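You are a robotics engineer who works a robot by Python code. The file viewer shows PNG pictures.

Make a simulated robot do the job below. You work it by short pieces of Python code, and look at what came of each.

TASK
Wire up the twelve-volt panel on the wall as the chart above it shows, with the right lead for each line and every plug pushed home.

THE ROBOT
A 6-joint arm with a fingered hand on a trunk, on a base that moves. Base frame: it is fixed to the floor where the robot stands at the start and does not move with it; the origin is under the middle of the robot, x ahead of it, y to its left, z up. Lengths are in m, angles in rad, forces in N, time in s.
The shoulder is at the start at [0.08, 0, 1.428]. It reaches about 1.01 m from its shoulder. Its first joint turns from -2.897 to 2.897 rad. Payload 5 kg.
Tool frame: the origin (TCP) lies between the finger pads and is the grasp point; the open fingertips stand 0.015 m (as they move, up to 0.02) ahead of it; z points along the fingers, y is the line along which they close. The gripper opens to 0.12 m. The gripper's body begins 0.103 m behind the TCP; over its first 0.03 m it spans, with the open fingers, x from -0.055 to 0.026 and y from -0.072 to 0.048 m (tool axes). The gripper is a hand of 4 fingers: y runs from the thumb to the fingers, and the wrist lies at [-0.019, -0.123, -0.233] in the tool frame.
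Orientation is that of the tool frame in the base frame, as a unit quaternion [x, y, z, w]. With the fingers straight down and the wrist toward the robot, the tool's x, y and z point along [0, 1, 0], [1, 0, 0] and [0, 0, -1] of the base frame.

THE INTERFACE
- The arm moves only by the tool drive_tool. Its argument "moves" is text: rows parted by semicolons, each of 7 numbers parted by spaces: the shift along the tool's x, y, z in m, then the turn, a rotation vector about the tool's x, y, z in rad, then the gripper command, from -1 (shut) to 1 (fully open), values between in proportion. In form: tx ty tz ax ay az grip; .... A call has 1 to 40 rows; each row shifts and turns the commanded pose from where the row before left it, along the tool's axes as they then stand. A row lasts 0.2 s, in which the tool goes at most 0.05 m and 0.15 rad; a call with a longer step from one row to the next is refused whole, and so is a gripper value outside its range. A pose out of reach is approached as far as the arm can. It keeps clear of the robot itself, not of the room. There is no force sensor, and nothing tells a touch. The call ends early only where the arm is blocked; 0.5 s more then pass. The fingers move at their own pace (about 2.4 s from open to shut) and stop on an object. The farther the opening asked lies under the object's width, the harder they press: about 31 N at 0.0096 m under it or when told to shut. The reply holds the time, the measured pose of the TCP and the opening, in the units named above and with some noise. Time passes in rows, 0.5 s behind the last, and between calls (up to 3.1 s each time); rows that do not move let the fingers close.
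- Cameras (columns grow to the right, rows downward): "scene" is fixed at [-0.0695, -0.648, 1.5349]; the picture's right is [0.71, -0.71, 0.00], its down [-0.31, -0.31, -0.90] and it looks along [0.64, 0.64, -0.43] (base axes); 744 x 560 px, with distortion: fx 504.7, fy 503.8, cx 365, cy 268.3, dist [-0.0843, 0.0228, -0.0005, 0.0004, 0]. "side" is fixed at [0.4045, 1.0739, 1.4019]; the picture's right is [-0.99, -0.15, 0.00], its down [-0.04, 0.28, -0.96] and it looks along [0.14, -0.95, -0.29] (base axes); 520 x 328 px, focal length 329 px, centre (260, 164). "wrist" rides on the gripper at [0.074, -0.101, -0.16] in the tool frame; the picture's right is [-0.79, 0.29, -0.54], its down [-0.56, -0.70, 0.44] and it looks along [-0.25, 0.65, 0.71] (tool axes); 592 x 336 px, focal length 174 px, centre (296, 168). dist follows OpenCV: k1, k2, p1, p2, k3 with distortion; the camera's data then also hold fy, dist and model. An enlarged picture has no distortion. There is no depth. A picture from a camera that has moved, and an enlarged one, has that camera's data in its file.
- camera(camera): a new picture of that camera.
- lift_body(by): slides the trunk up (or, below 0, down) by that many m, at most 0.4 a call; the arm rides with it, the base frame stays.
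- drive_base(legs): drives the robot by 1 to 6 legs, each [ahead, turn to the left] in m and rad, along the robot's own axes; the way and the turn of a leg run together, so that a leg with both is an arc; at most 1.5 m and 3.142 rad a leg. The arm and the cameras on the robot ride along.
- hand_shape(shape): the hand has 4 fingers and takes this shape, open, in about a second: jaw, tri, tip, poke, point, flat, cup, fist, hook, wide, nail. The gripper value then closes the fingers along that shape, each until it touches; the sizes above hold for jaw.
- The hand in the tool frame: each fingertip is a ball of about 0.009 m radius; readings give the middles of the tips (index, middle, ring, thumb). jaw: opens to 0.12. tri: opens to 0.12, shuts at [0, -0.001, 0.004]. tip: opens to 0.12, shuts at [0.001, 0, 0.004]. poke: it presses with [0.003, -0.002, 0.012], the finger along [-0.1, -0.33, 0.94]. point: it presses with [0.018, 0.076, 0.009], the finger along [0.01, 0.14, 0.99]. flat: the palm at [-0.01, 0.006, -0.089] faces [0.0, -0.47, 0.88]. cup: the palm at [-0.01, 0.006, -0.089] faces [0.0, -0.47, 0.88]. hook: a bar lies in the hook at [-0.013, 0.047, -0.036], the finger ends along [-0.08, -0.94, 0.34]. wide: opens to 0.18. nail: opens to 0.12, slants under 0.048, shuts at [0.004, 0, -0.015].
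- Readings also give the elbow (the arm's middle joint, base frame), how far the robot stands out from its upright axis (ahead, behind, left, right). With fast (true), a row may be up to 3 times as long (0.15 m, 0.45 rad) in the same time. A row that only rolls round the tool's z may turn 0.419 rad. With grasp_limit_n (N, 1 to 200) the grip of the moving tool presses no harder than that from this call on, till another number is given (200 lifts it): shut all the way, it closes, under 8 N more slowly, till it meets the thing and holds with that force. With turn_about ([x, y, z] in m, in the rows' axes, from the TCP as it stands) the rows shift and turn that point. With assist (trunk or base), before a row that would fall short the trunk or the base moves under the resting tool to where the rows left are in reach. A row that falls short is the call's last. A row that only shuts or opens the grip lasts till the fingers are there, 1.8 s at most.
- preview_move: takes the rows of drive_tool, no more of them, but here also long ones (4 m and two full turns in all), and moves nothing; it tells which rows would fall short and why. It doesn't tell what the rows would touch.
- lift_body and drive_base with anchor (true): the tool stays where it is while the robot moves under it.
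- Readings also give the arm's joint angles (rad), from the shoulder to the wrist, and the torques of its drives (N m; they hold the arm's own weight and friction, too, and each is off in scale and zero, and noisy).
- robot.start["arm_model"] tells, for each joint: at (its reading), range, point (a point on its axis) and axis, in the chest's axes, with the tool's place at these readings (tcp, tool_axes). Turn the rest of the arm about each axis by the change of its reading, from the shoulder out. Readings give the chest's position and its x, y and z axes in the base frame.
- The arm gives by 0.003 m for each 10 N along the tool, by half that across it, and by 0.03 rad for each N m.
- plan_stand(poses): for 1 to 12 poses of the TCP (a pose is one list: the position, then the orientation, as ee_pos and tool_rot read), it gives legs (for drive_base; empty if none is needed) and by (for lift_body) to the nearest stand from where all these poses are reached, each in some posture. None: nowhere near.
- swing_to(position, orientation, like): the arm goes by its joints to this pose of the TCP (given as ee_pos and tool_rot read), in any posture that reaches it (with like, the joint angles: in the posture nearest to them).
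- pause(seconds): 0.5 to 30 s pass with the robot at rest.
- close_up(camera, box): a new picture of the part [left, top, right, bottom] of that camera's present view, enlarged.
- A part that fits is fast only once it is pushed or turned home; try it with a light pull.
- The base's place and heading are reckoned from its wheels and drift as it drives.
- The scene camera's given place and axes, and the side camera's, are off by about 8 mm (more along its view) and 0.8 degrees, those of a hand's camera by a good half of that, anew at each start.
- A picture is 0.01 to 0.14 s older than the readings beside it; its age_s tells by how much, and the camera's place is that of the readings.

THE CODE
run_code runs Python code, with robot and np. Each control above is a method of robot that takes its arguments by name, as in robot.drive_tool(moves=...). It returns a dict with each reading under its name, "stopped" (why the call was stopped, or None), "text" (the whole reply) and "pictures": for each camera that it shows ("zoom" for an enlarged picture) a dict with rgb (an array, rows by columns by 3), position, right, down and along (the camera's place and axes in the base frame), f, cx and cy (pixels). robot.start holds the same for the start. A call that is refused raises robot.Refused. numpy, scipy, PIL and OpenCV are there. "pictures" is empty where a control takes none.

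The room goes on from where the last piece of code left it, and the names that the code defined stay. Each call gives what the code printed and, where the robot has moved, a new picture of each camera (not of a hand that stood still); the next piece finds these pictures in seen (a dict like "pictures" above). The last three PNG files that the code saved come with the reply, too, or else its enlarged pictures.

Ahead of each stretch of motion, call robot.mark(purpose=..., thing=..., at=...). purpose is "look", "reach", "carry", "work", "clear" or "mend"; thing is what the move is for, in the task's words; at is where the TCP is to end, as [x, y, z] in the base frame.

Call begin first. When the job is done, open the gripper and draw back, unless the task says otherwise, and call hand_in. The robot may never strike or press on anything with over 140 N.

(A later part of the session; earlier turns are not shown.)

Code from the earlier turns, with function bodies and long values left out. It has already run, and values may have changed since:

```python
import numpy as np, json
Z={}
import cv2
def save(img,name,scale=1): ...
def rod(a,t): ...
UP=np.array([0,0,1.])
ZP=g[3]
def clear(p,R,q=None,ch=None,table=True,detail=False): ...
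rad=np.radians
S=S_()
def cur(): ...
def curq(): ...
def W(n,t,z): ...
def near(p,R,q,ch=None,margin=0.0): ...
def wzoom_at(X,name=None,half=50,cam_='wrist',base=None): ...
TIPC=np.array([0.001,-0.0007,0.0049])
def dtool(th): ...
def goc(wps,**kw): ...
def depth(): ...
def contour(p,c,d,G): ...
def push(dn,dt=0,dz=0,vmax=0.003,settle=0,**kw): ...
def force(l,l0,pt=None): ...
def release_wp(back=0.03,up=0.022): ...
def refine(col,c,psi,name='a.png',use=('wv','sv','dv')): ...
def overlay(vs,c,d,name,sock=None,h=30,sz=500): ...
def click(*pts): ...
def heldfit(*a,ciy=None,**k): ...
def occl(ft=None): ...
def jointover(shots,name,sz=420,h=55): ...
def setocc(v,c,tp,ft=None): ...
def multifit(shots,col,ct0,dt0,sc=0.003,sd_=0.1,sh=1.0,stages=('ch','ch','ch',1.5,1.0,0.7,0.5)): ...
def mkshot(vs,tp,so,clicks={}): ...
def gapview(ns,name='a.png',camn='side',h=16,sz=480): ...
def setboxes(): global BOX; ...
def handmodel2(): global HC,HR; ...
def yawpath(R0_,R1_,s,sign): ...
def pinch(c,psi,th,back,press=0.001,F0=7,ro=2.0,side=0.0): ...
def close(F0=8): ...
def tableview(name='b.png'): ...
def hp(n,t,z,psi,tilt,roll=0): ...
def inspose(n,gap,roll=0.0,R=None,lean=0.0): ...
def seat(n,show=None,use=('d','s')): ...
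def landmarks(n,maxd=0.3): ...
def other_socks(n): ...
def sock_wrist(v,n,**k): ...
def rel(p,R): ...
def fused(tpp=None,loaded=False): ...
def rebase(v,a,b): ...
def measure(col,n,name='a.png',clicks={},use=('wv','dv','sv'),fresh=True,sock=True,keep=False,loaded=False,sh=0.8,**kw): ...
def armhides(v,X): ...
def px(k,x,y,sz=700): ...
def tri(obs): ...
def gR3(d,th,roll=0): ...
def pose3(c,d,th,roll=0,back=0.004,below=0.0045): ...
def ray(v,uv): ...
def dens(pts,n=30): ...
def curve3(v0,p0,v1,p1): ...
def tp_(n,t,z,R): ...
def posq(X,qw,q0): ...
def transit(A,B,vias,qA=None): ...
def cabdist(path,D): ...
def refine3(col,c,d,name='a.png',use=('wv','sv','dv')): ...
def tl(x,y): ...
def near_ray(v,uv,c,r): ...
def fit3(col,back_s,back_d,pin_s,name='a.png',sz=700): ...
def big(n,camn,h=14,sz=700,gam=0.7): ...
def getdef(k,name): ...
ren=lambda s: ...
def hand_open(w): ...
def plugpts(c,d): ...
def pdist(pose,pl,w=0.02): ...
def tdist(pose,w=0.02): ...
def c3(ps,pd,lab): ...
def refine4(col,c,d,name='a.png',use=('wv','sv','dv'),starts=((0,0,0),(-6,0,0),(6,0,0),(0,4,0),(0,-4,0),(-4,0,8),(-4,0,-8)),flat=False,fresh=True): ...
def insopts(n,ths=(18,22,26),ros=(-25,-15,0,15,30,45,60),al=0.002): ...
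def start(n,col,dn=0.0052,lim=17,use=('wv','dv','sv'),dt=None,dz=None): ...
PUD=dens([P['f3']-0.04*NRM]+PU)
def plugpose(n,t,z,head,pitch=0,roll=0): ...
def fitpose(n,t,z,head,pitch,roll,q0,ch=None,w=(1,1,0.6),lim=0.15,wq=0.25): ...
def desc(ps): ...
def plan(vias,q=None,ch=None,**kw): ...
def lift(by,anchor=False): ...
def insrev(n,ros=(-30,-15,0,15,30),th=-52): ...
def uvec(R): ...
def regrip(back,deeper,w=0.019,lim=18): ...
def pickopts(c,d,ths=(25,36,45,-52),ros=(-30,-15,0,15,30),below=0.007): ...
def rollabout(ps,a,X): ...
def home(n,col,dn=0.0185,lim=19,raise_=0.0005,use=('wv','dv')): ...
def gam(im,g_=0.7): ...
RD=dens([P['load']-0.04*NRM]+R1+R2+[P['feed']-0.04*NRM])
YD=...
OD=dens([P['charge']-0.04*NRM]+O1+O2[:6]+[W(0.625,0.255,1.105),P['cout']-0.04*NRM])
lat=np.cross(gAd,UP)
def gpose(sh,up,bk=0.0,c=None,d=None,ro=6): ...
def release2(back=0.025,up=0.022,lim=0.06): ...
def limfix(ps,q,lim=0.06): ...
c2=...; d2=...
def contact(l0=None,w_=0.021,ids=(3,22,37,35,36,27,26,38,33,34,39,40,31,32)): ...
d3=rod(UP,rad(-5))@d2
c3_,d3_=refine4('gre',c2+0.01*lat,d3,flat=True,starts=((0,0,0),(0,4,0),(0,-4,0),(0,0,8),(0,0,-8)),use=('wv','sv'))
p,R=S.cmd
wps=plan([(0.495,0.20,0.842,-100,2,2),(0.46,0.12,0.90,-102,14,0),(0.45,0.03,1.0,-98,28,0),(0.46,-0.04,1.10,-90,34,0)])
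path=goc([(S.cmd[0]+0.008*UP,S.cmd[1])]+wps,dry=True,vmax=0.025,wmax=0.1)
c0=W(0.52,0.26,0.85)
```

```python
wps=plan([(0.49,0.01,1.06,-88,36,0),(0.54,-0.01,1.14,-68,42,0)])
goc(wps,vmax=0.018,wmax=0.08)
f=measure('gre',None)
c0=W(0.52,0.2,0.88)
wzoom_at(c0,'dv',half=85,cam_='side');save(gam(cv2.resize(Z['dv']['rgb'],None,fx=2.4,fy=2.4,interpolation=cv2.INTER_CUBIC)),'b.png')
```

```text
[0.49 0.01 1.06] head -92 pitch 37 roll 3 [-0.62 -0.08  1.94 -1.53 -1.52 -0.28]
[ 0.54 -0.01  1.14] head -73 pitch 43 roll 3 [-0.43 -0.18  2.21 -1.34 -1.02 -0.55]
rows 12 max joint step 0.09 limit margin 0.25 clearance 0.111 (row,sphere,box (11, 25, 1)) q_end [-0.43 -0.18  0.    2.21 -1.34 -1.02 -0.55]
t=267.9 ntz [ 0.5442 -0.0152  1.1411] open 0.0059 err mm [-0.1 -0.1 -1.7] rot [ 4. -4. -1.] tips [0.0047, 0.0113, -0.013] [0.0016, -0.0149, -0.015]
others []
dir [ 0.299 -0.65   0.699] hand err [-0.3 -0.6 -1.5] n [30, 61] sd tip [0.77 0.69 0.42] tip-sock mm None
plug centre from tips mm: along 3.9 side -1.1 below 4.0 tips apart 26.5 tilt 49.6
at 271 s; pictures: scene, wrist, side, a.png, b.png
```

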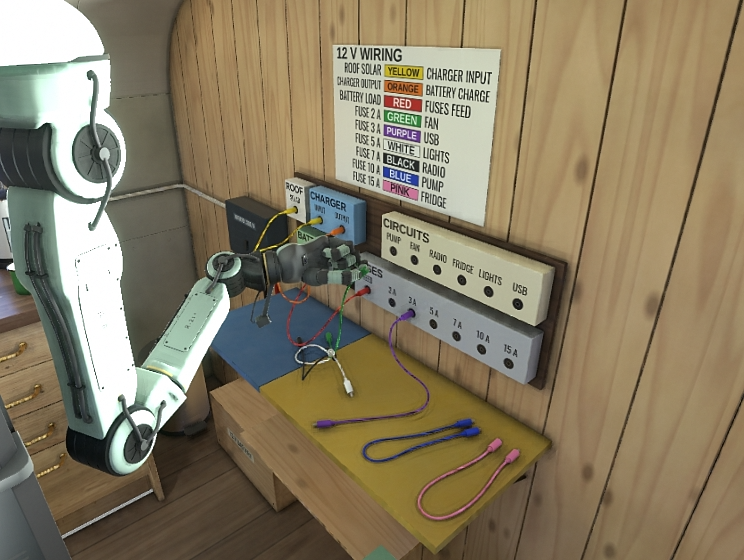

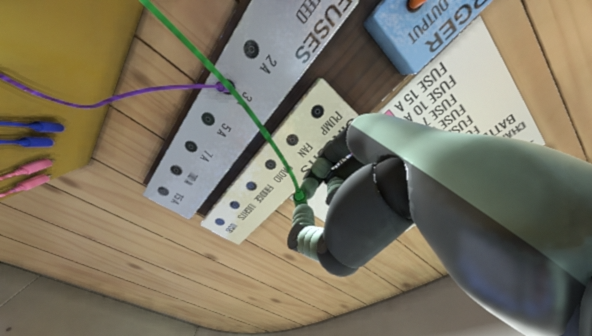

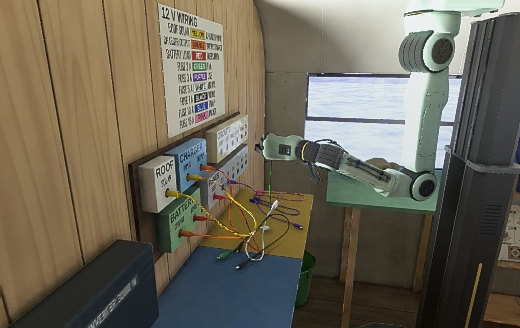

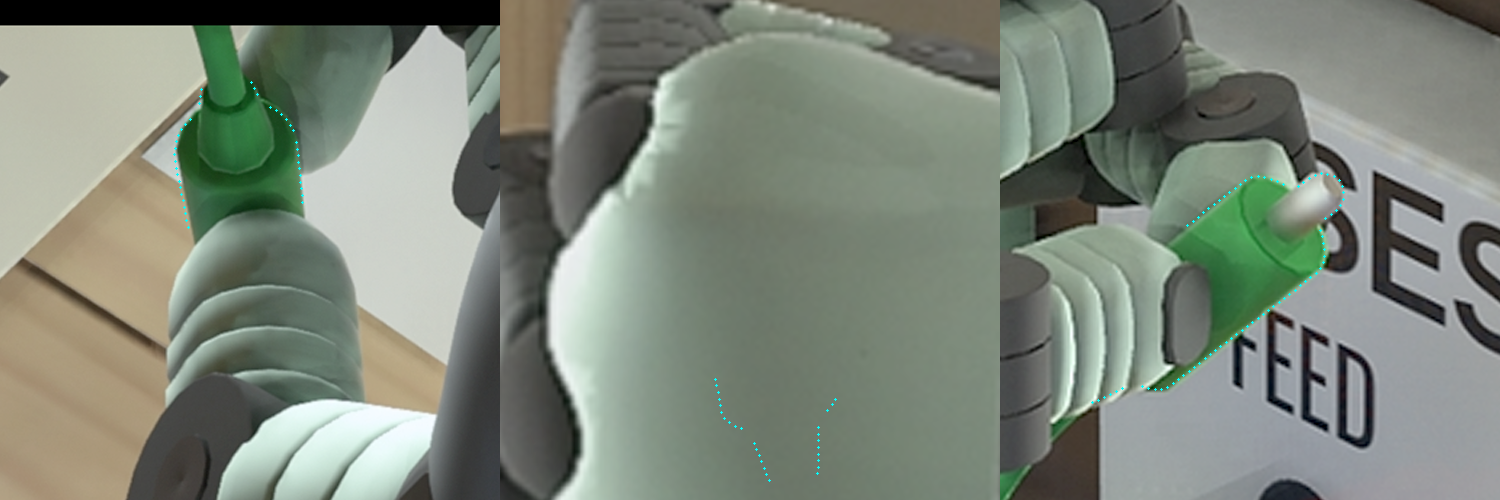

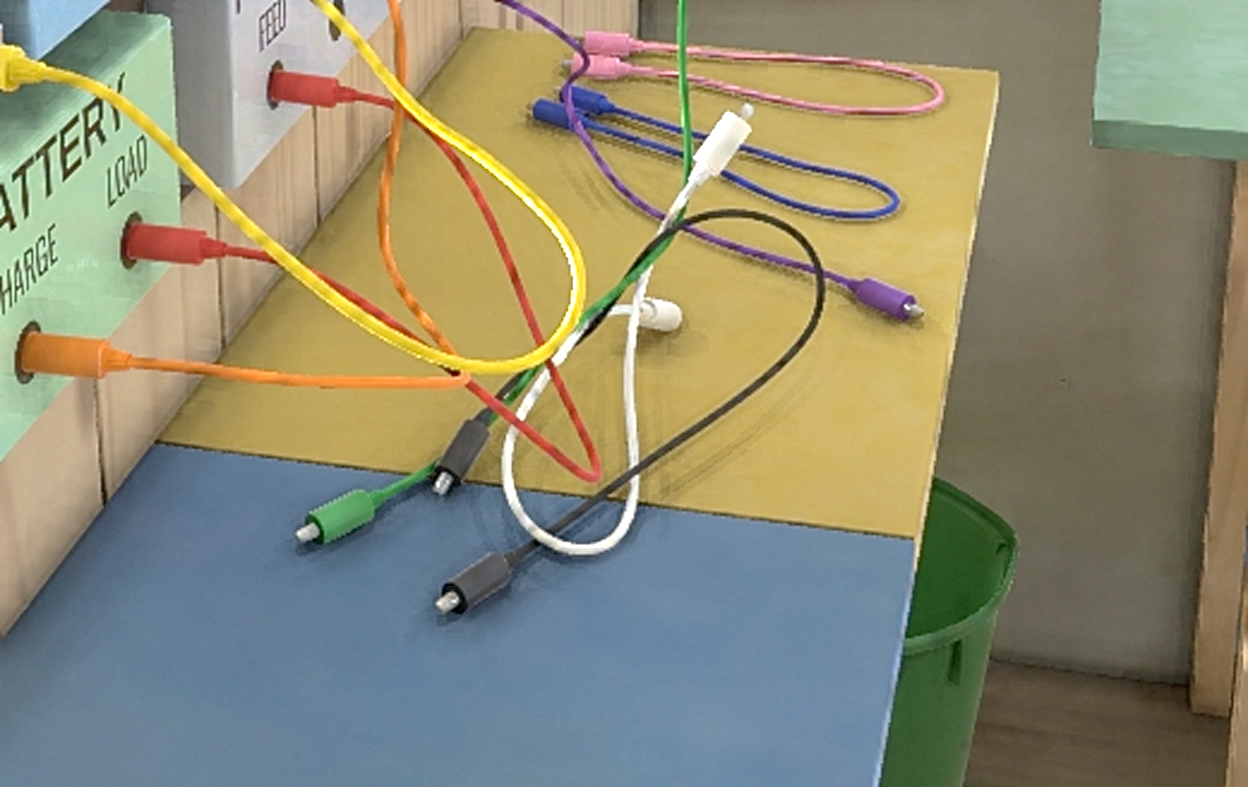

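```python
c0=W(0.53,0.13,0.89)
wzoom_at(c0,'sv',half=62,cam_='scene');wzoom_at(c0,'dv',half=43,cam_='side')
save(gam(cv2.resize(Z['sv']['rgb'],None,fx=1.7,fy=1.7,interpolation=cv2.INTER_CUBIC)),'b.png');save(gam(cv2.resize(Z['dv']['rgb'],None,fx=2.4,fy=2.4,interpolation=cv2.INTER_CUBIC)),'c.png')
```

```text
at 275 s; pictures: b.png, c.png
```

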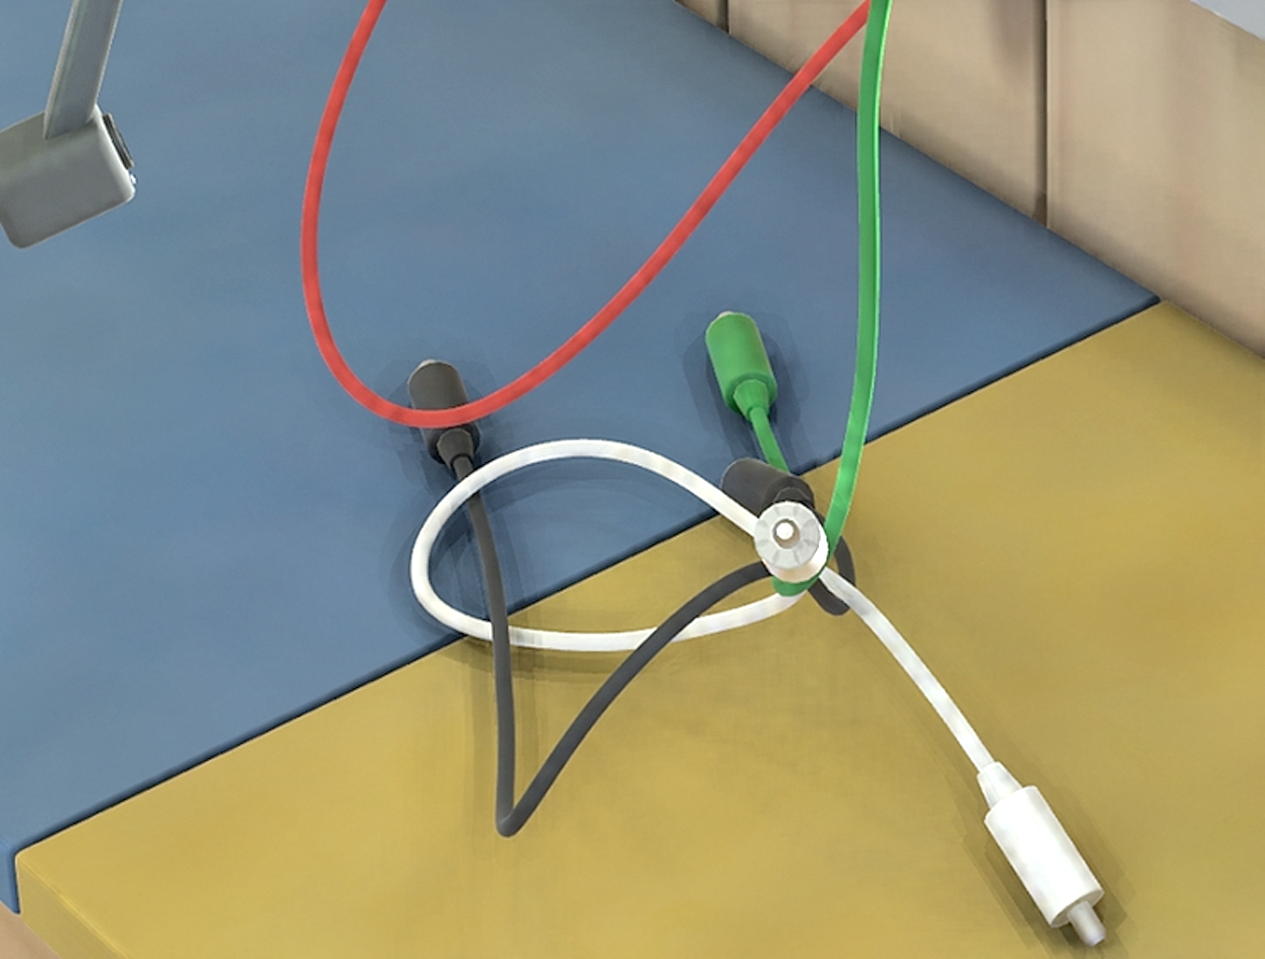

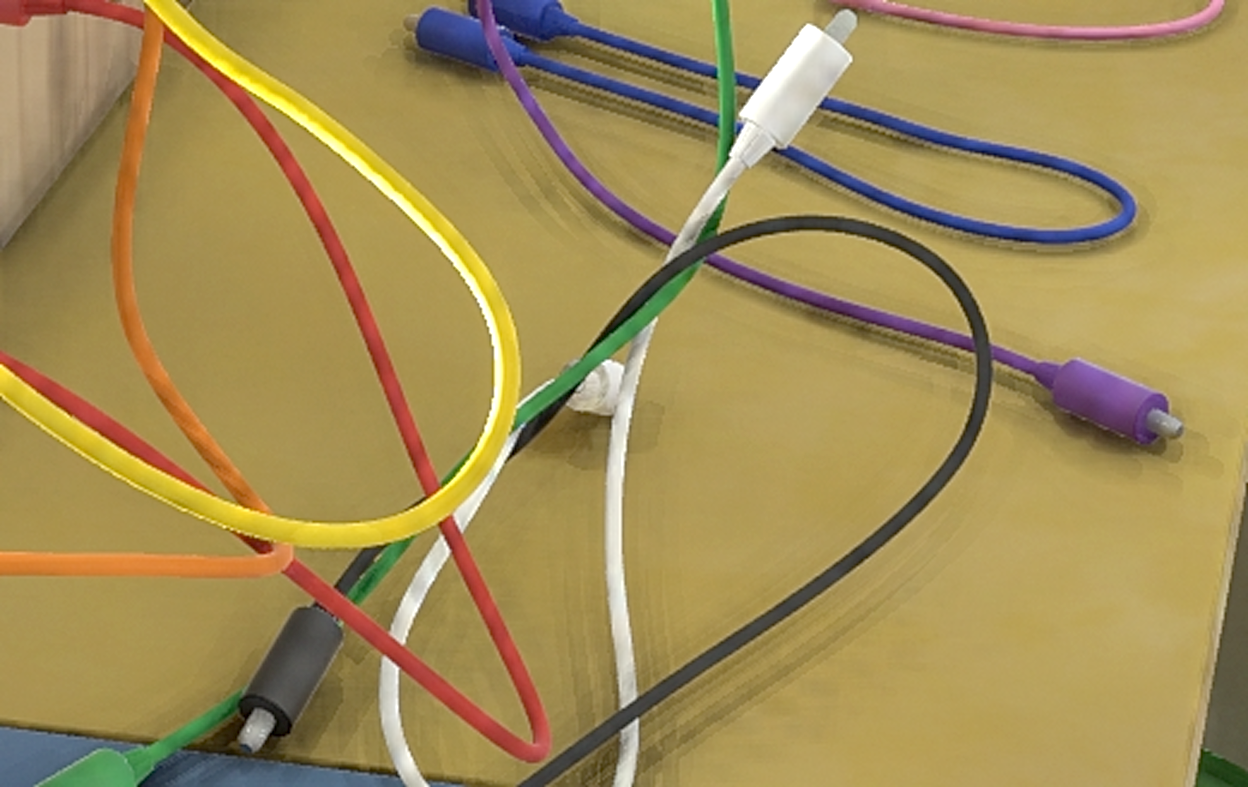

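```python
wps=plan([(0.545,0.02,1.22,-55,48,0),(0.545,0.05,1.30,-42,52,0)])
robot.mark(purpose='carry',thing='green lead, lift it until the white and black leads slide off',at=[float(x) for x in wps[-1][0]])
goc(wps,vmax=0.016,wmax=0.08)
c0=W(0.53,0.12,0.92)
wzoom_at(c0,'sv',half=85,cam_='scene');wzoom_at(c0,'dv',half=70,cam_='side')
save(gam(cv2.resize(Z['sv']['rgb'],None,fx=1.5,fy=1.5,interpolation=cv2.INTER_CUBIC)),'b.png');save(gam(cv2.resize(Z['dv']['rgb'],None,fx=2.2,fy=2.2,interpolation=cv2.INTER_CUBIC)),'c.png')
```

```text
[0.545 0.02  1.22 ] head -56 pitch 51 roll 1 [-0.4  -0.18  2.4  -1.09 -0.82 -0.88]
[0.545 0.05  1.3  ] head -59 pitch 61 roll 2 [-0.49 -0.07  2.42 -1.22 -0.82 -1.01]
rows 13 max joint step 0.07 limit margin 0.15 clearance 0.111 (row,sphere,box (0, 25, 1)) q_end [-0.49 -0.07  0.    2.42 -1.22 -0.82 -1.01]
t=277.9 ntz [0.5487 0.0456 1.3043] open 0.0055 err mm [-2.5 -0.9 -2.2] rot [ 4. -3. -2.] tips [0.005, 0.0106, -0.0147] [0.0038, -0.0146, -0.0166]
at 278 s; pictures: scene, wrist, side, b.png, c.png
```

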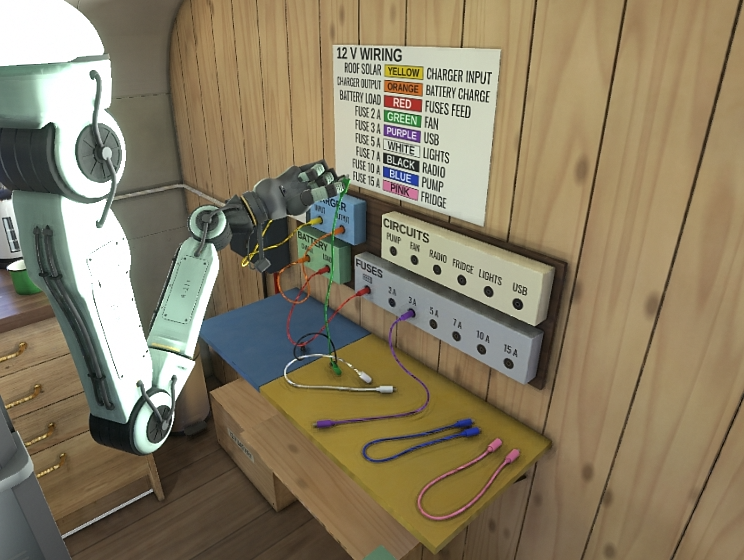

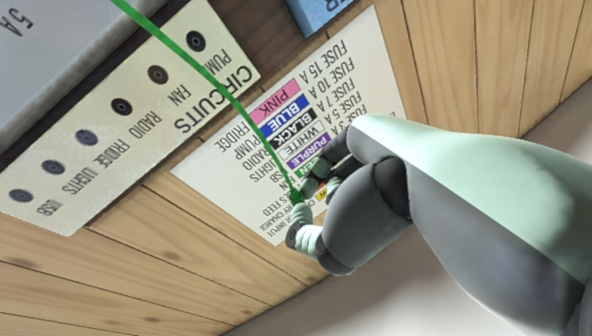

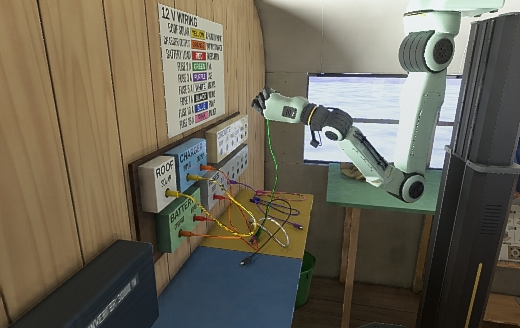

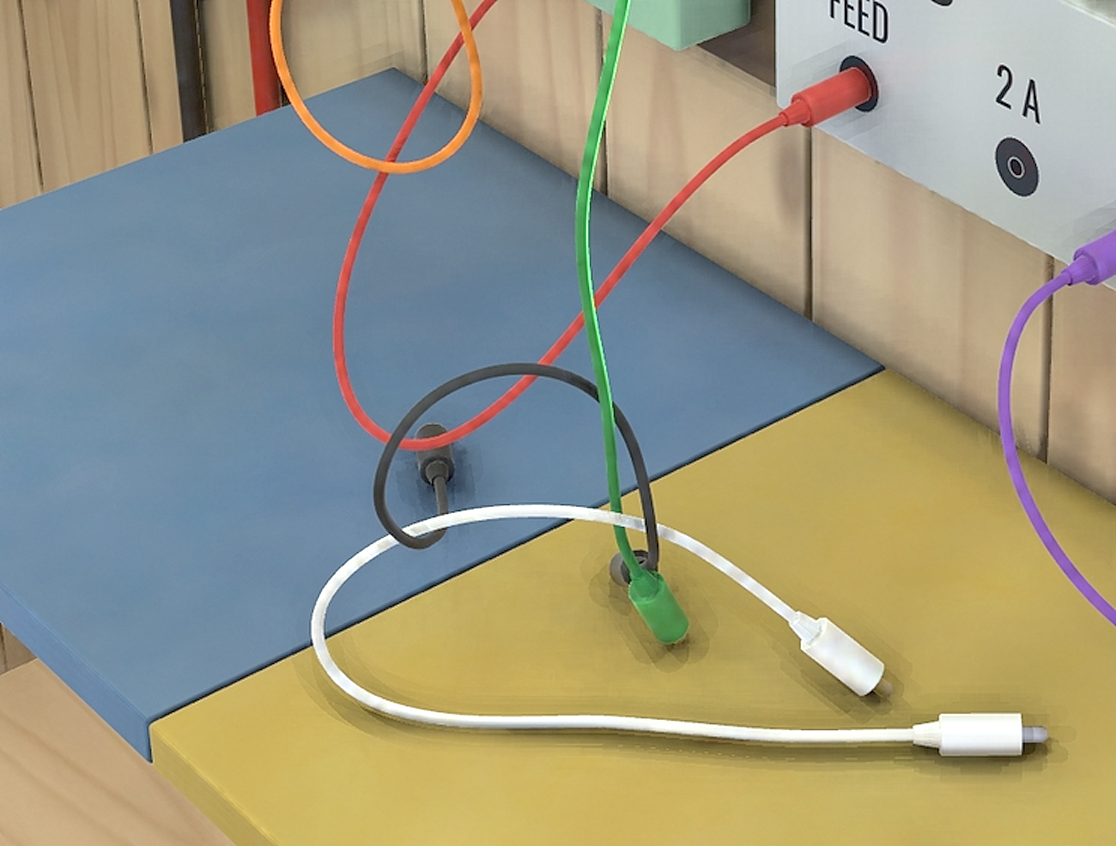

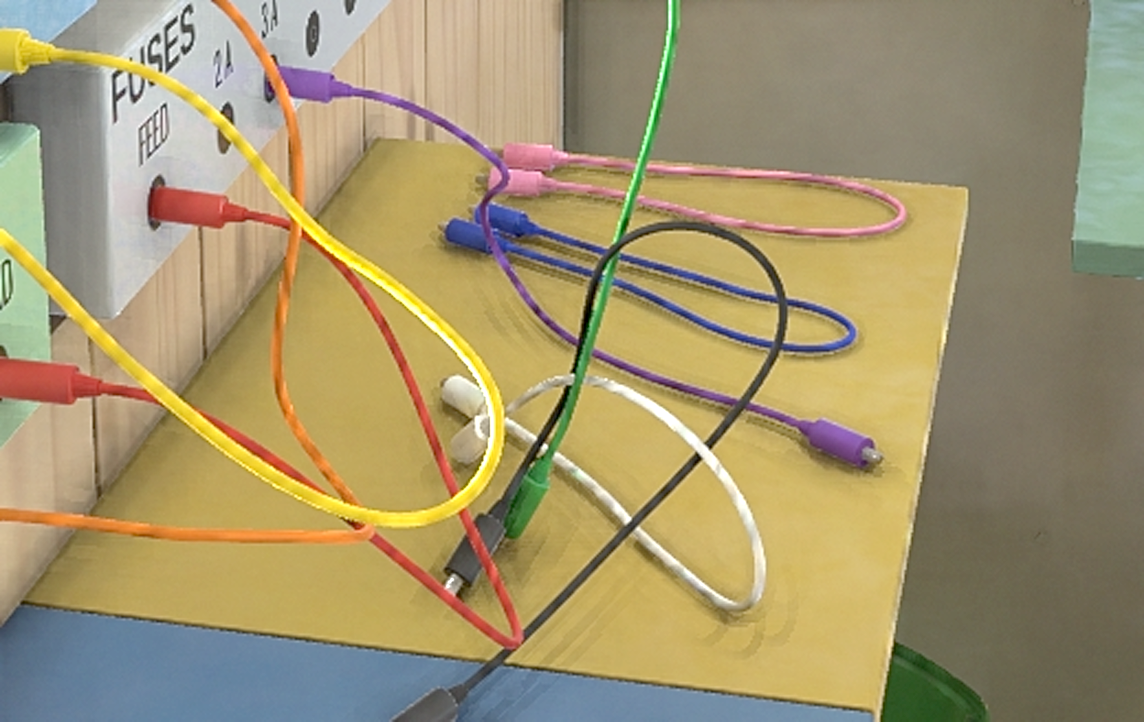

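```python
c0=W(0.54,0.09,0.88)
wzoom_at(c0,'sv',half=45,cam_='scene');wzoom_at(c0,'dv',half=36,cam_='side')
save(np.hstack([gam(cv2.resize(Z['sv']['rgb'],(750,750),interpolation=cv2.INTER_CUBIC)),gam(cv2.resize(Z['dv']['rgb'],(750,750),interpolation=cv2.INTER_CUBIC))]),'b.png')
for v in [(0.56,0.05,1.38,-50,60,0),(0.60,0.03,1.38,-45,60,0),(0.58,0.0,1.40,-45,60,0)]: plan([v])
```

```text
[0.56 0.05 1.38] head -65 pitch 65 roll 1 [-0.49  0.15  2.42 -1.18 -0.93 -1.28]
[0.6  0.03 1.38] head -58 pitch 66 roll 4 [-0.31  0.14  2.42 -0.83 -0.75 -1.38]
[0.58 0.   1.4 ] head -69 pitch 68 roll 3 [-0.33  0.19  2.42 -1.05 -0.85 -1.36]
at 278 s; pictures: b.png
```

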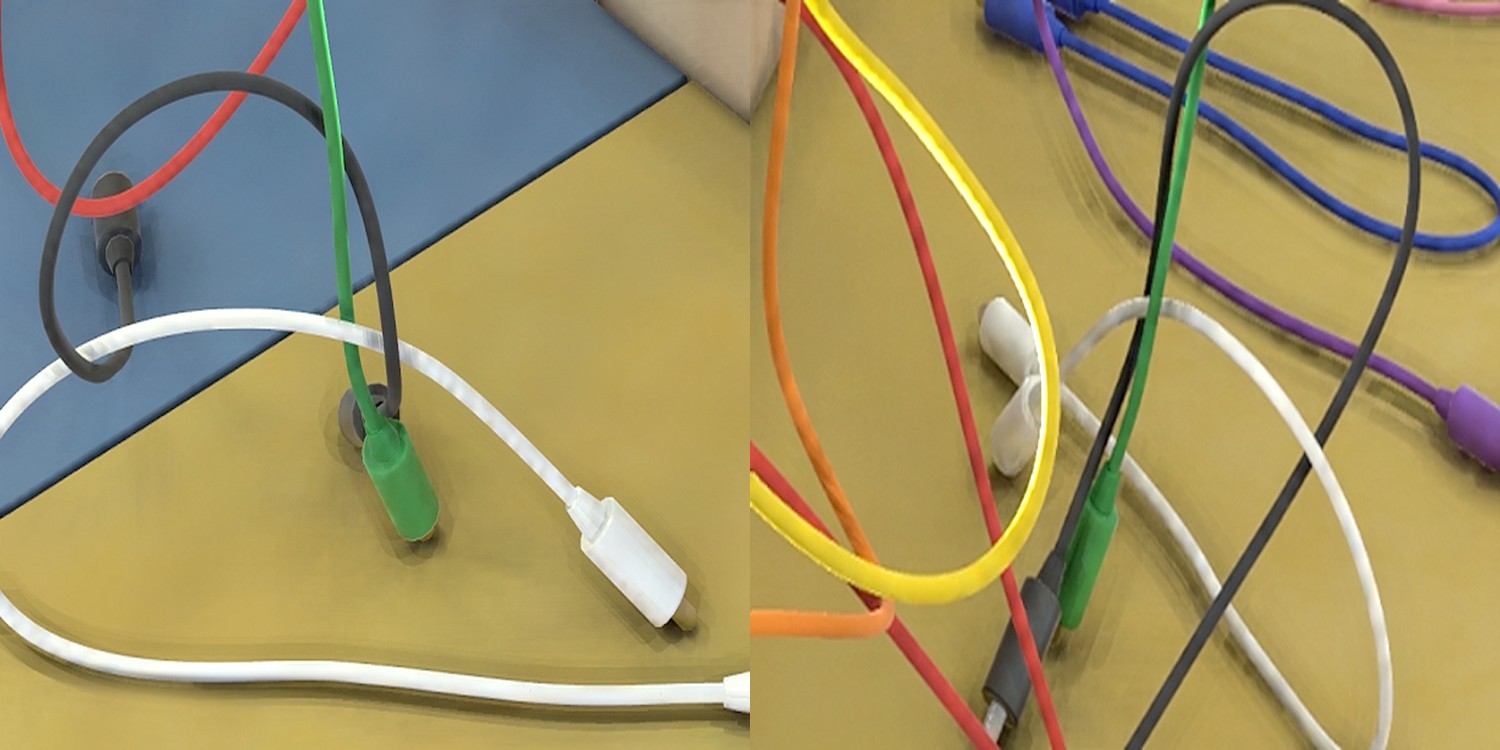

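```python
wps=plan([(0.57,0.045,1.37,-58,66,2),(0.59,0.04,1.425,-60,70,2)])
goc(wps,vmax=0.016,wmax=0.08)
c0=W(0.53,0.1,0.92)
wzoom_at(c0,'sv',half=85,cam_='scene');wzoom_at(c0,'dv',half=70,cam_='side')
save(gam(cv2.resize(Z['sv']['rgb'],None,fx=1.5,fy=1.5,interpolation=cv2.INTER_CUBIC)),'b.png');save(gam(cv2.resize(Z['dv']['rgb'],None,fx=2.2,fy=2.2,interpolation=cv2.INTER_CUBIC)),'c.png')
```

```text
[0.57  0.045 1.37 ] head -62 pitch 69 roll 4 [-0.41  0.07  2.42 -1.09 -0.75 -1.24]
[0.59  0.04  1.425] head -62 pitch 72 roll 4 [-0.35  0.21  2.42 -0.93 -0.75 -1.47]
rows 11 max joint step 0.06 limit margin 0.15 clearance 0.115 (row,sphere,box (10, 25, 5)) q_end [-0.35  0.21  0.    2.42 -0.93 -0.75 -1.47]
t=280.7 ntz [0.5956 0.0373 1.4306] open 0.0055 err mm [ 0.3 -0.1 -2. ] rot [ 4. -3. -1.] tips [0.005, 0.0106, -0.0147] [0.0038, -0.0146, -0.0166]
at 282 s; pictures: scene, wrist, side, b.png, c.png
```

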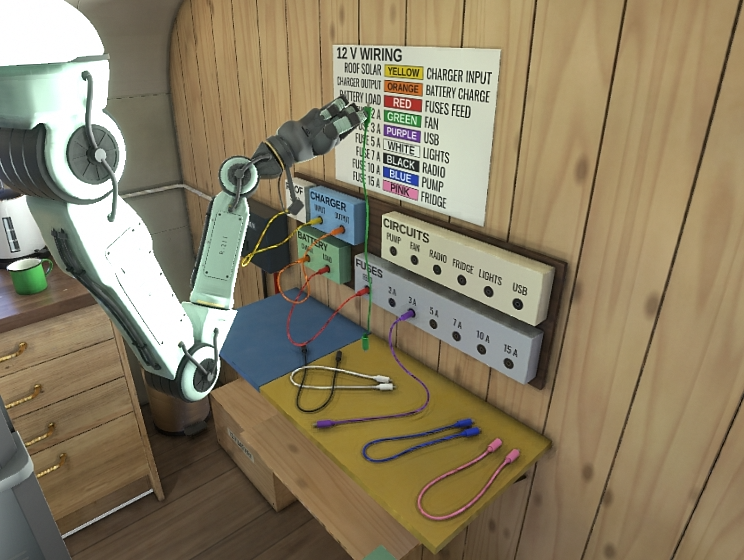

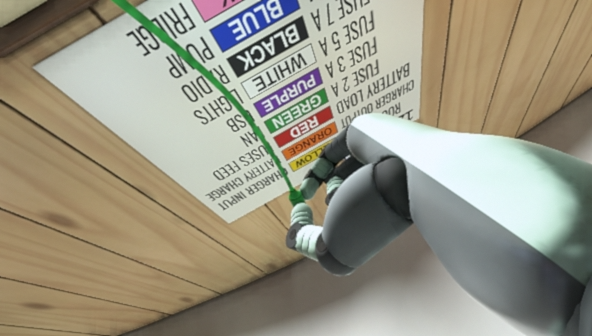

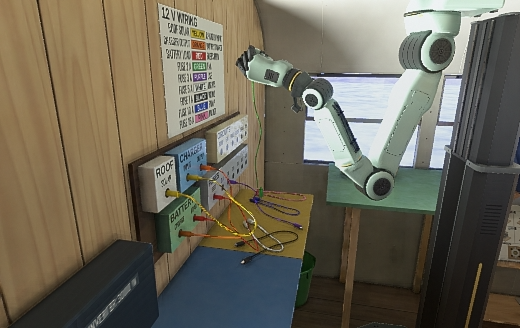

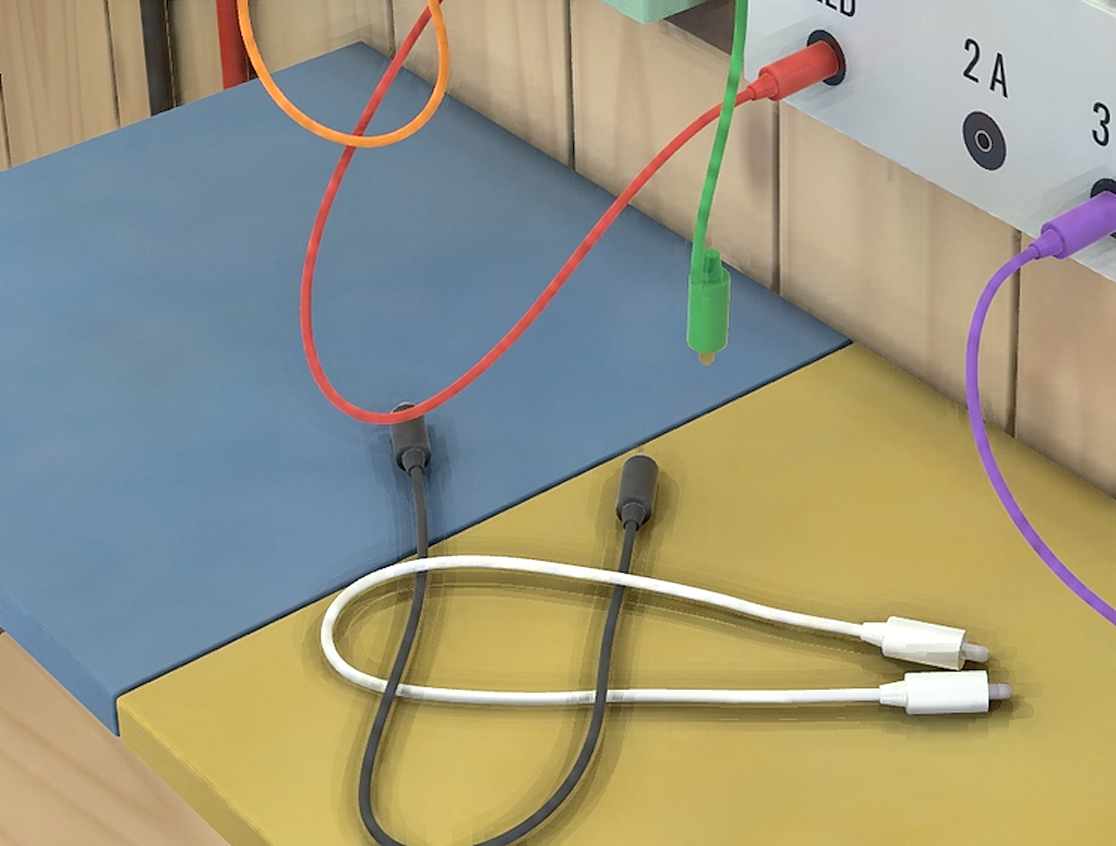

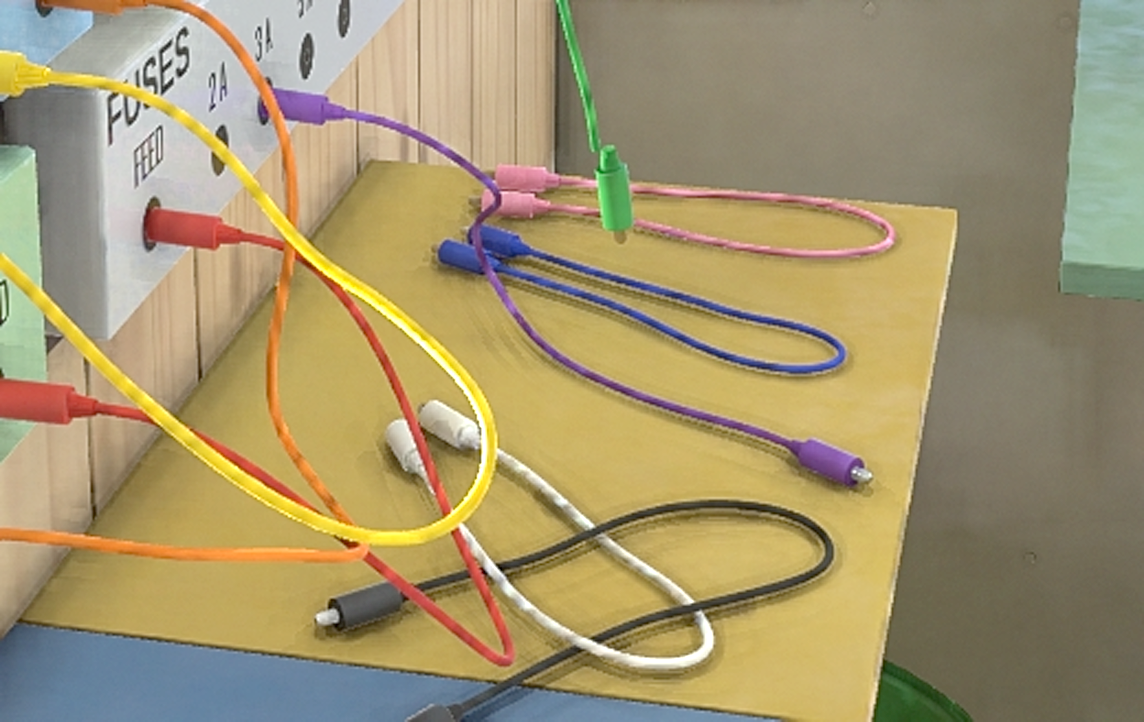

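```python
S.th=rad(-50)
f=measure('gre',None,use=('wv','sv'))
tgt=inspose('fan',0.025,roll=0)
wps=plan([(0.52,0.14,1.40,-55,66,0),(0.465,0.225,1.335,-45,58,0),(0.475,0.205,1.26,-35,45,0),(0.535,0.11,1.175,-22,24,0),(0.60,0.02,1.127,-8,6,0)])+[tgt]
path=goc(wps,dry=True,vmax=0.022,wmax=0.1,ramp=4);print(min(cabdist(path,YD)),min(cabdist(path,OD)));insrev('fan',th=-50)
```

```text
others []
dir [ 0.261 -0.125  0.957] hand err [ 0.5 -0.6 -1. ] n [28, 52] sd tip [0.92 0.95 0.19] tip-sock mm None
plug centre from tips mm: along 3.1 side -1.2 below 7.5 tips apart 25.3 tilt 46.8
[0.52 0.14 1.4 ] head -33 pitch 68 roll -23 [-0.76  0.21  2.42 -1.33 -1.01 -1.33]
[0.465 0.225 1.335] head -27 pitch 60 roll -16 [-1.04  0.11  2.42 -1.38 -1.13 -1.14]
[0.475 0.205 1.26 ] head -27 pitch 50 roll -15 [-0.99 -0.    2.42 -1.27 -1.19 -1.01]
[0.535 0.11  1.175] head -22 pitch 35 roll -28 [-0.62 -0.04  2.42 -0.85 -1.25 -1.22]
[0.6   0.02  1.127] head 1 pitch 9 roll -3 [ 0.31  0.16  2.29  0.76 -1.57 -1.72]
rows 36 max joint step 0.22 limit margin 0.05 clearance 0.028 (row,sphere,box (35, 30, 1)) q_end [ 0.31  0.31  0.    2.11  0.7  -1.63 -1.6 ]
0.158 0.121
fan rev  | -30: 4(30,1) | -15: 4(30,1) | 0: 4(30,1) | 15: 4(30,1) | 30: 4(30,1)
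at 286 s; pictures: a.png
```

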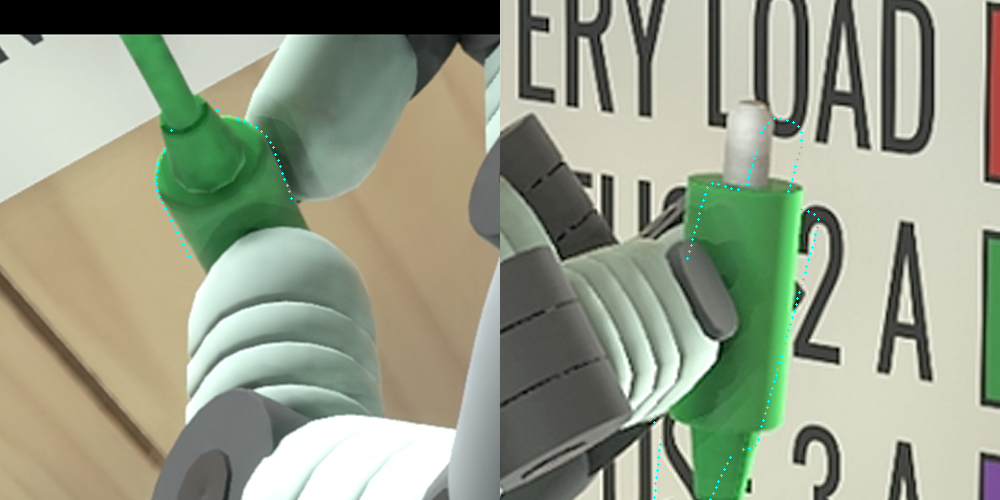

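```python
p,R=cur()
best=None
for th in (30,36,42):
    S.pri=(TIPC+np.array([0,0,0.008])+0.001*dtool(rad(-th)),dtool(rad(-th)))
    f=measure('gre',None,use=('wv','sv'),fresh=False,clicks={1:click((749,122))[1]} if th==30 else {})
    if best is None or sum(f['n'])>best[0]: best=(sum(f['n']),S.ct.copy(),S.dt.copy())
S.pri=best[1:];f=measure('gre',None,use=('wv','sv'),fresh=False);print(S.r['opening'])
```

```text
others []
dir [ 0.048 -0.091  0.995] hand err [ 0.6 -0.7 -1.9] n [39, 93] sd tip [0.71 0.77 0.16] tip-sock mm None
plug centre from tips mm: along 4.5 side -0.9 below 7.8 tips apart 25.3 tilt 37.8
others []
dir [ 0.06  -0.083  0.995] hand err [ 0.5 -0.7 -1.7] n [41, 96] sd tip [0.69 0.76 0.21] tip-sock mm None
plug centre from tips mm: along 4.9 side -0.5 below 8.0 tips apart 25.3 tilt 37.9
others []
dir [ 0.059 -0.085  0.995] hand err [ 0.4 -0.6 -1.7] n [40, 95] sd tip [0.71 0.77 0.2 ] tip-sock mm None
plug centre from tips mm: along 4.9 side -0.5 below 8.0 tips apart 25.3 tilt 37.9
others []
dir [ 0.055 -0.088  0.995] hand err [ 0.7 -0.8 -1.5] n [40, 96] sd tip [0.71 0.77 0.2 ] tip-sock mm None
plug centre from tips mm: along 4.6 side -0.9 below 7.8 tips apart 25.3 tilt 37.9
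0.0055
at 286 s; pictures: a.png
```

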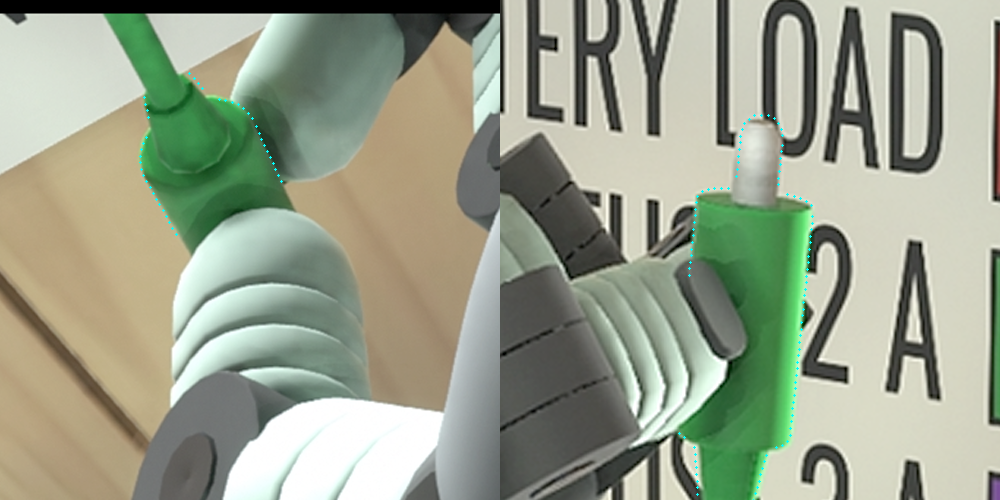

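```python
S.th=rad(-38)
print(desc(S.cmd))
tgt=inspose('fan',0.025,roll=0,lean=rad(3))
print(desc(tgt),near(*tgt,curq()))
for gap in (0,-0.002,-0.004): print(gap,clear(*inspose('fan',gap,roll=0,lean=rad(3)),detail=True))
qa=curq();qb=near(*tgt,qa);wps=[]
for (n,t,z),s_,q6 in (((0.53,0.14,1.40),0.08,-0.85),((0.475,0.225,1.335),0.16,-1.0),((0.485,0.205,1.26),0.3,-1.1),((0.545,0.12,1.18),0.6,-1.35),((0.605,0.03,1.13),0.9,-1.7)):
    qw=qa[4:]+(qb-qa)[4:]*s_;qw[1]=q6
    q,ps=posq(W(n,t,z),qw,qa+(qb-qa)*s_);wps.append((ps[0],ps[1]));print(desc(ps),q.round(2))
wps.append(tgt)
path=goc(wps,dry=True,vmax=0.022,wmax=0.1,ramp=4);print(min(cabdist(path,YD)),min(cabdist(path,OD)))
```

```text
[0.592 0.038 1.424] head -60 pitch 84 roll 1
[ 0.644 -0.001  1.113] head -5 pitch 2 roll 0 [ 0.3387  0.3928  0.      2.0158  0.8045 -1.7782 -1.6065]
0 (np.float64(0.0026773989839836785), (np.int64(30), np.int64(1)))
-0.002 (np.float64(0.0006773989839836767), (np.int64(30), np.int64(1)))
-0.004 (np.float64(-0.001322601016016325), (np.int64(30), np.int64(1)))
[0.535 0.133 1.402] head -48 pitch 77 roll 8 [-0.59  0.11  0.    2.57 -0.8  -0.85 -1.46]
[0.483 0.219 1.336] head -14 pitch 66 roll -10 [-0.81 -0.    0.    2.65 -0.66 -1.   -1.48]
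[0.493 0.2   1.259] head -7 pitch 53 roll -16 [-0.67 -0.09  0.    2.66 -0.42 -1.1  -1.5 ]
[0.552 0.115 1.176] head -13 pitch 32 roll -10 [-0.19 -0.01  0.    2.57  0.11 -1.35 -1.54]
[0.61  0.026 1.123] head -10 pitch 10 roll -5 [ 0.24  0.25  0.    2.26  0.63 -1.7  -1.59]
no IK at 6 of 32 [0.5372 0.1369 1.4081] [-0.56  0.13  0.    2.56 -0.81 -0.84 -1.47]
no IK at 7 of 32 [0.5271 0.1543 1.4007] [-0.56  0.13  0.    2.56 -0.81 -0.84 -1.47]
no IK at 8 of 32 [0.5172 0.1714 1.3922] [-0.56  0.13  0.    2.56 -0.81 -0.84 -1.47]
no IK at 9 of 32 [0.5075 0.1879 1.3825] [-0.56  0.13  0.    2.56 -0.81 -0.84 -1.47]
no IK at 10 of 32 [0.4985 0.2035 1.3708] [-0.56  0.13  0.    2.56 -0.81 -0.84 -1.47]
no IK at 11 of 32 [0.4908 0.2167 1.3558] [-0.56  0.13  0.    2.56 -0.81 -0.84 -1.47]
no IK at 12 of 32 [0.4886 0.2205 1.3354] [-0.56  0.13  0.    2.56 -0.81 -0.84 -1.47]
no IK at 13 of 32 [0.4906 0.2171 1.3142] [-0.56  0.13  0.    2.56 -0.81 -0.84 -1.47]
no IK at 14 of 32 [0.4938 0.2118 1.2937] [-0.56  0.13  0.    2.56 -0.81 -0.84 -1.47]
no IK at 15 of 32 [0.4977 0.2052 1.2736] [-0.56  0.13  0.    2.56 -0.81 -0.84 -1.47]
no IK at 16 of 32 [0.5031 0.1968 1.2546] [-0.56  0.13  0.    2.56 -0.81 -0.84 -1.47]
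no IK at 17 of 32 [0.5111 0.1852 1.2384] [-0.56  0.13  0.    2.56 -0.81 -0.84 -1.47]
no IK at 18 of 32 [0.5205 0.1719 1.2244] [-0.56  0.13  0.    2.56 -0.81 -0.84 -1.47]
no IK at 19 of 32 [0.5305 0.1578 1.2116] [-0.56  0.13  0.    2.56 -0.81 -0.84 -1.47]
no IK at 20 of 32 [0.5409 0.1433 1.1997] [-0.56  0.13  0.    2.56 -0.81 -0.84 -1.47]
no IK at 21 of 32 [0.5514 0.1285 1.1882] [-0.56  0.13  0.    2.56 -0.81 -0.84 -1.47]
rows 32 max joint step 0.94 limit margin 0.00 clearance 0.028 (row,sphere,box (31, 30, 1)) q_end [ 0.34  0.39  0.    2.02  0.8  -1.78 -1.61]
NOT OK
0.173 0.132
at 286 s; pictures: none, as the robot has not moved
```

```python
wps=plan([(0.53,0.14,1.40,-68,78,0),(0.475,0.225,1.335,-72,66,0),(0.485,0.205,1.26,-62,52,0),(0.55,0.13,1.185,-42,32,0),(0.605,0.06,1.145,-22,16,0),(0.625,0.015,1.122,-9,6,0)],lim=0.12)+[tgt]
path=goc(wps,dry=True,vmax=0.022,wmax=0.1,ramp=4);print(min(cabdist(path,YD)),min(cabdist(path,OD)))
```

```text
[0.53 0.14 1.4 ] head -63 pitch 78 roll -4 [-0.77  0.29  2.29 -1.5  -1.1  -1.25]
[0.475 0.225 1.335] head -70 pitch 66 roll -2 [-1.03  0.37  2.07 -1.73 -1.45 -1.01]
[0.485 0.205 1.26 ] head -61 pitch 52 roll -1 [-1.    0.23  2.22 -1.47 -1.48 -0.88]
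[0.55  0.13  1.185] head -43 pitch 33 roll -4 [-0.57  0.08  2.45 -0.69 -1.39 -1.01]
[0.605 0.06  1.145] head -22 pitch 16 roll -1 [ 0.07  0.16  2.38  0.36 -1.51 -1.4 ]
[0.625 0.015 1.122] head -8 pitch 6 roll -0 [ 0.3   0.32  2.15  0.75 -1.73 -1.57]
rows 33 max joint step 0.22 limit margin 0.09 clearance 0.028 (row,sphere,box (32, 30, 1)) q_end [ 0.34  0.39  0.    2.02  0.8  -1.78 -1.61]
0.162 0.117
at 286 s; pictures: none, as the robot has not moved
```

```python
robot.mark(purpose='carry',thing='green lead, first plug to the fan socket',at=[float(x) for x in tgt[0]])
goc(wps,vmax=0.022,wmax=0.1,ramp=4,grasp_limit_n=13)
f=measure('gre','fan')
```

```text
rows 33 max joint step 0.22 limit margin 0.09 clearance 0.028 (row,sphere,box (32, 30, 1)) q_end [ 0.34  0.39  0.    2.02  0.8  -1.78 -1.61]
t=293.1 ntz [0.653  0.0018 1.1098] open 0.0001 err mm [ 0.  -0.1 -2.2] rot [-1. -2.  2.] tips [0.0082, 0.0049, -0.0152] [0.0028, -0.0067, -0.0168]
landmark feed [-0.4  0.6] [92]
landmark cout [0.1 0.5] [80]
landmark f3 [0.1 0.7] [94]
others ['radio', 'f2', 'f5', 'feed_p', 'cout_p', 'f3_p']
dir [ 0.999 -0.025  0.038] hand err [-0.2  0.4 -0.3] n [4] sd tip [3.01 2.84 0.95] tip-sock mm [-25.2   0.3  -1.9]
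plug centre from tips mm: along 5.7 side -2.0 below 7.1 tips apart 12.9 tilt 38.3
at 293 s; pictures: scene, wrist, side, a.png
```

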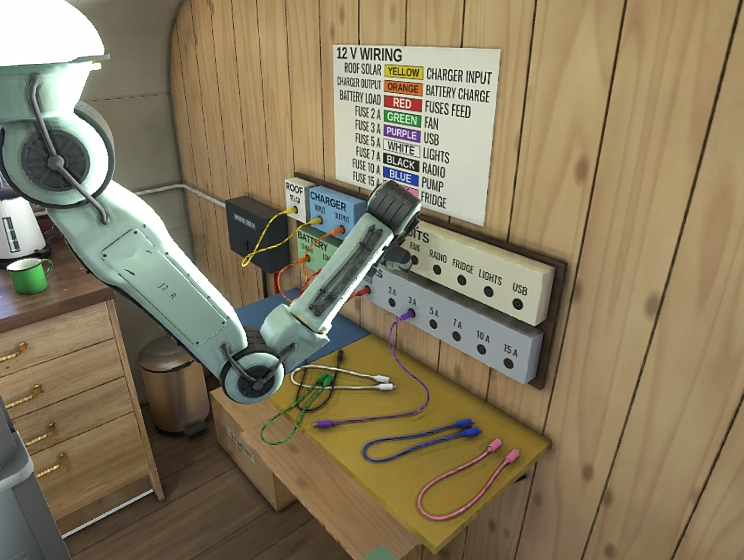

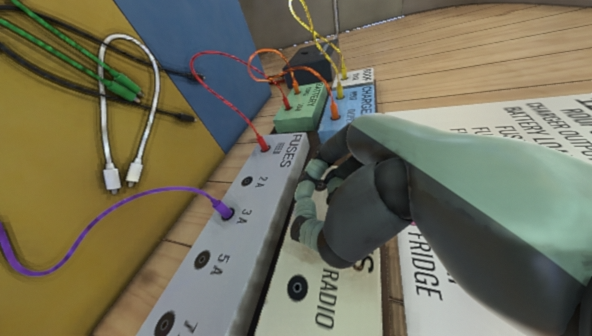

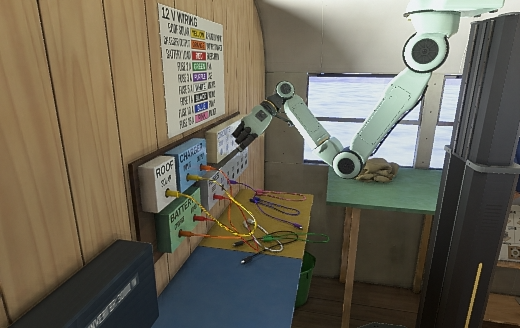

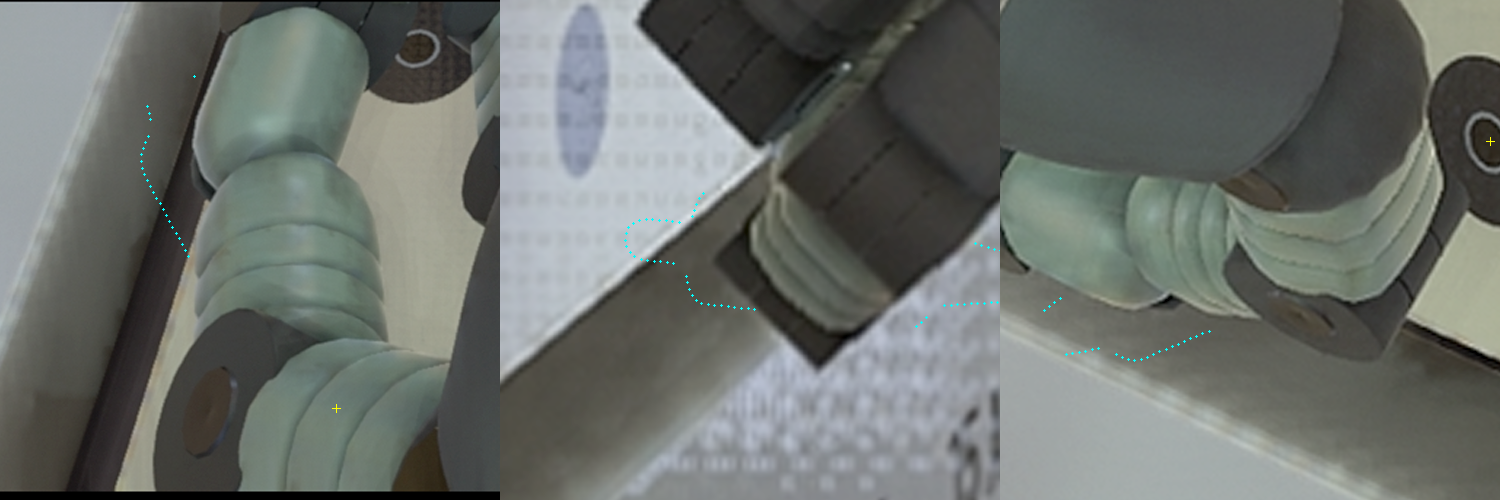

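```python
c0=W(0.50,0.11,0.83)
wzoom_at(c0,'sv',half=75,cam_='scene');wzoom_at(c0,'dv',half=55,cam_='side');wzoom_at(W(0.54,0.1,0.83),'wv',half=90)
save(gam(cv2.resize(Z['sv']['rgb'],None,fx=1.7,fy=1.7,interpolation=cv2.INTER_CUBIC)),'a.png');save(gam(cv2.resize(Z['dv']['rgb'],None,fx=2.4,fy=2.4,interpolation=cv2.INTER_CUBIC)),'b.png');save(gam(cv2.resize(Z['wv']['rgb'],None,fx=2,fy=2,interpolation=cv2.INTER_CUBIC)),'c.png')
print([(l['time'],l['opening']) for l in S.log[-9:]])
```

```text
[(257.7, 0.0217), (259.6, 0.021), (260.4, 0.0206), (261.3, 0.0083), (264.7, 0.0058), (267.9, 0.0059), (277.9, 0.0055), (280.7, 0.0055), (293.1, 0.0001)]
at 293 s; pictures: a.png, b.png, c.png
```

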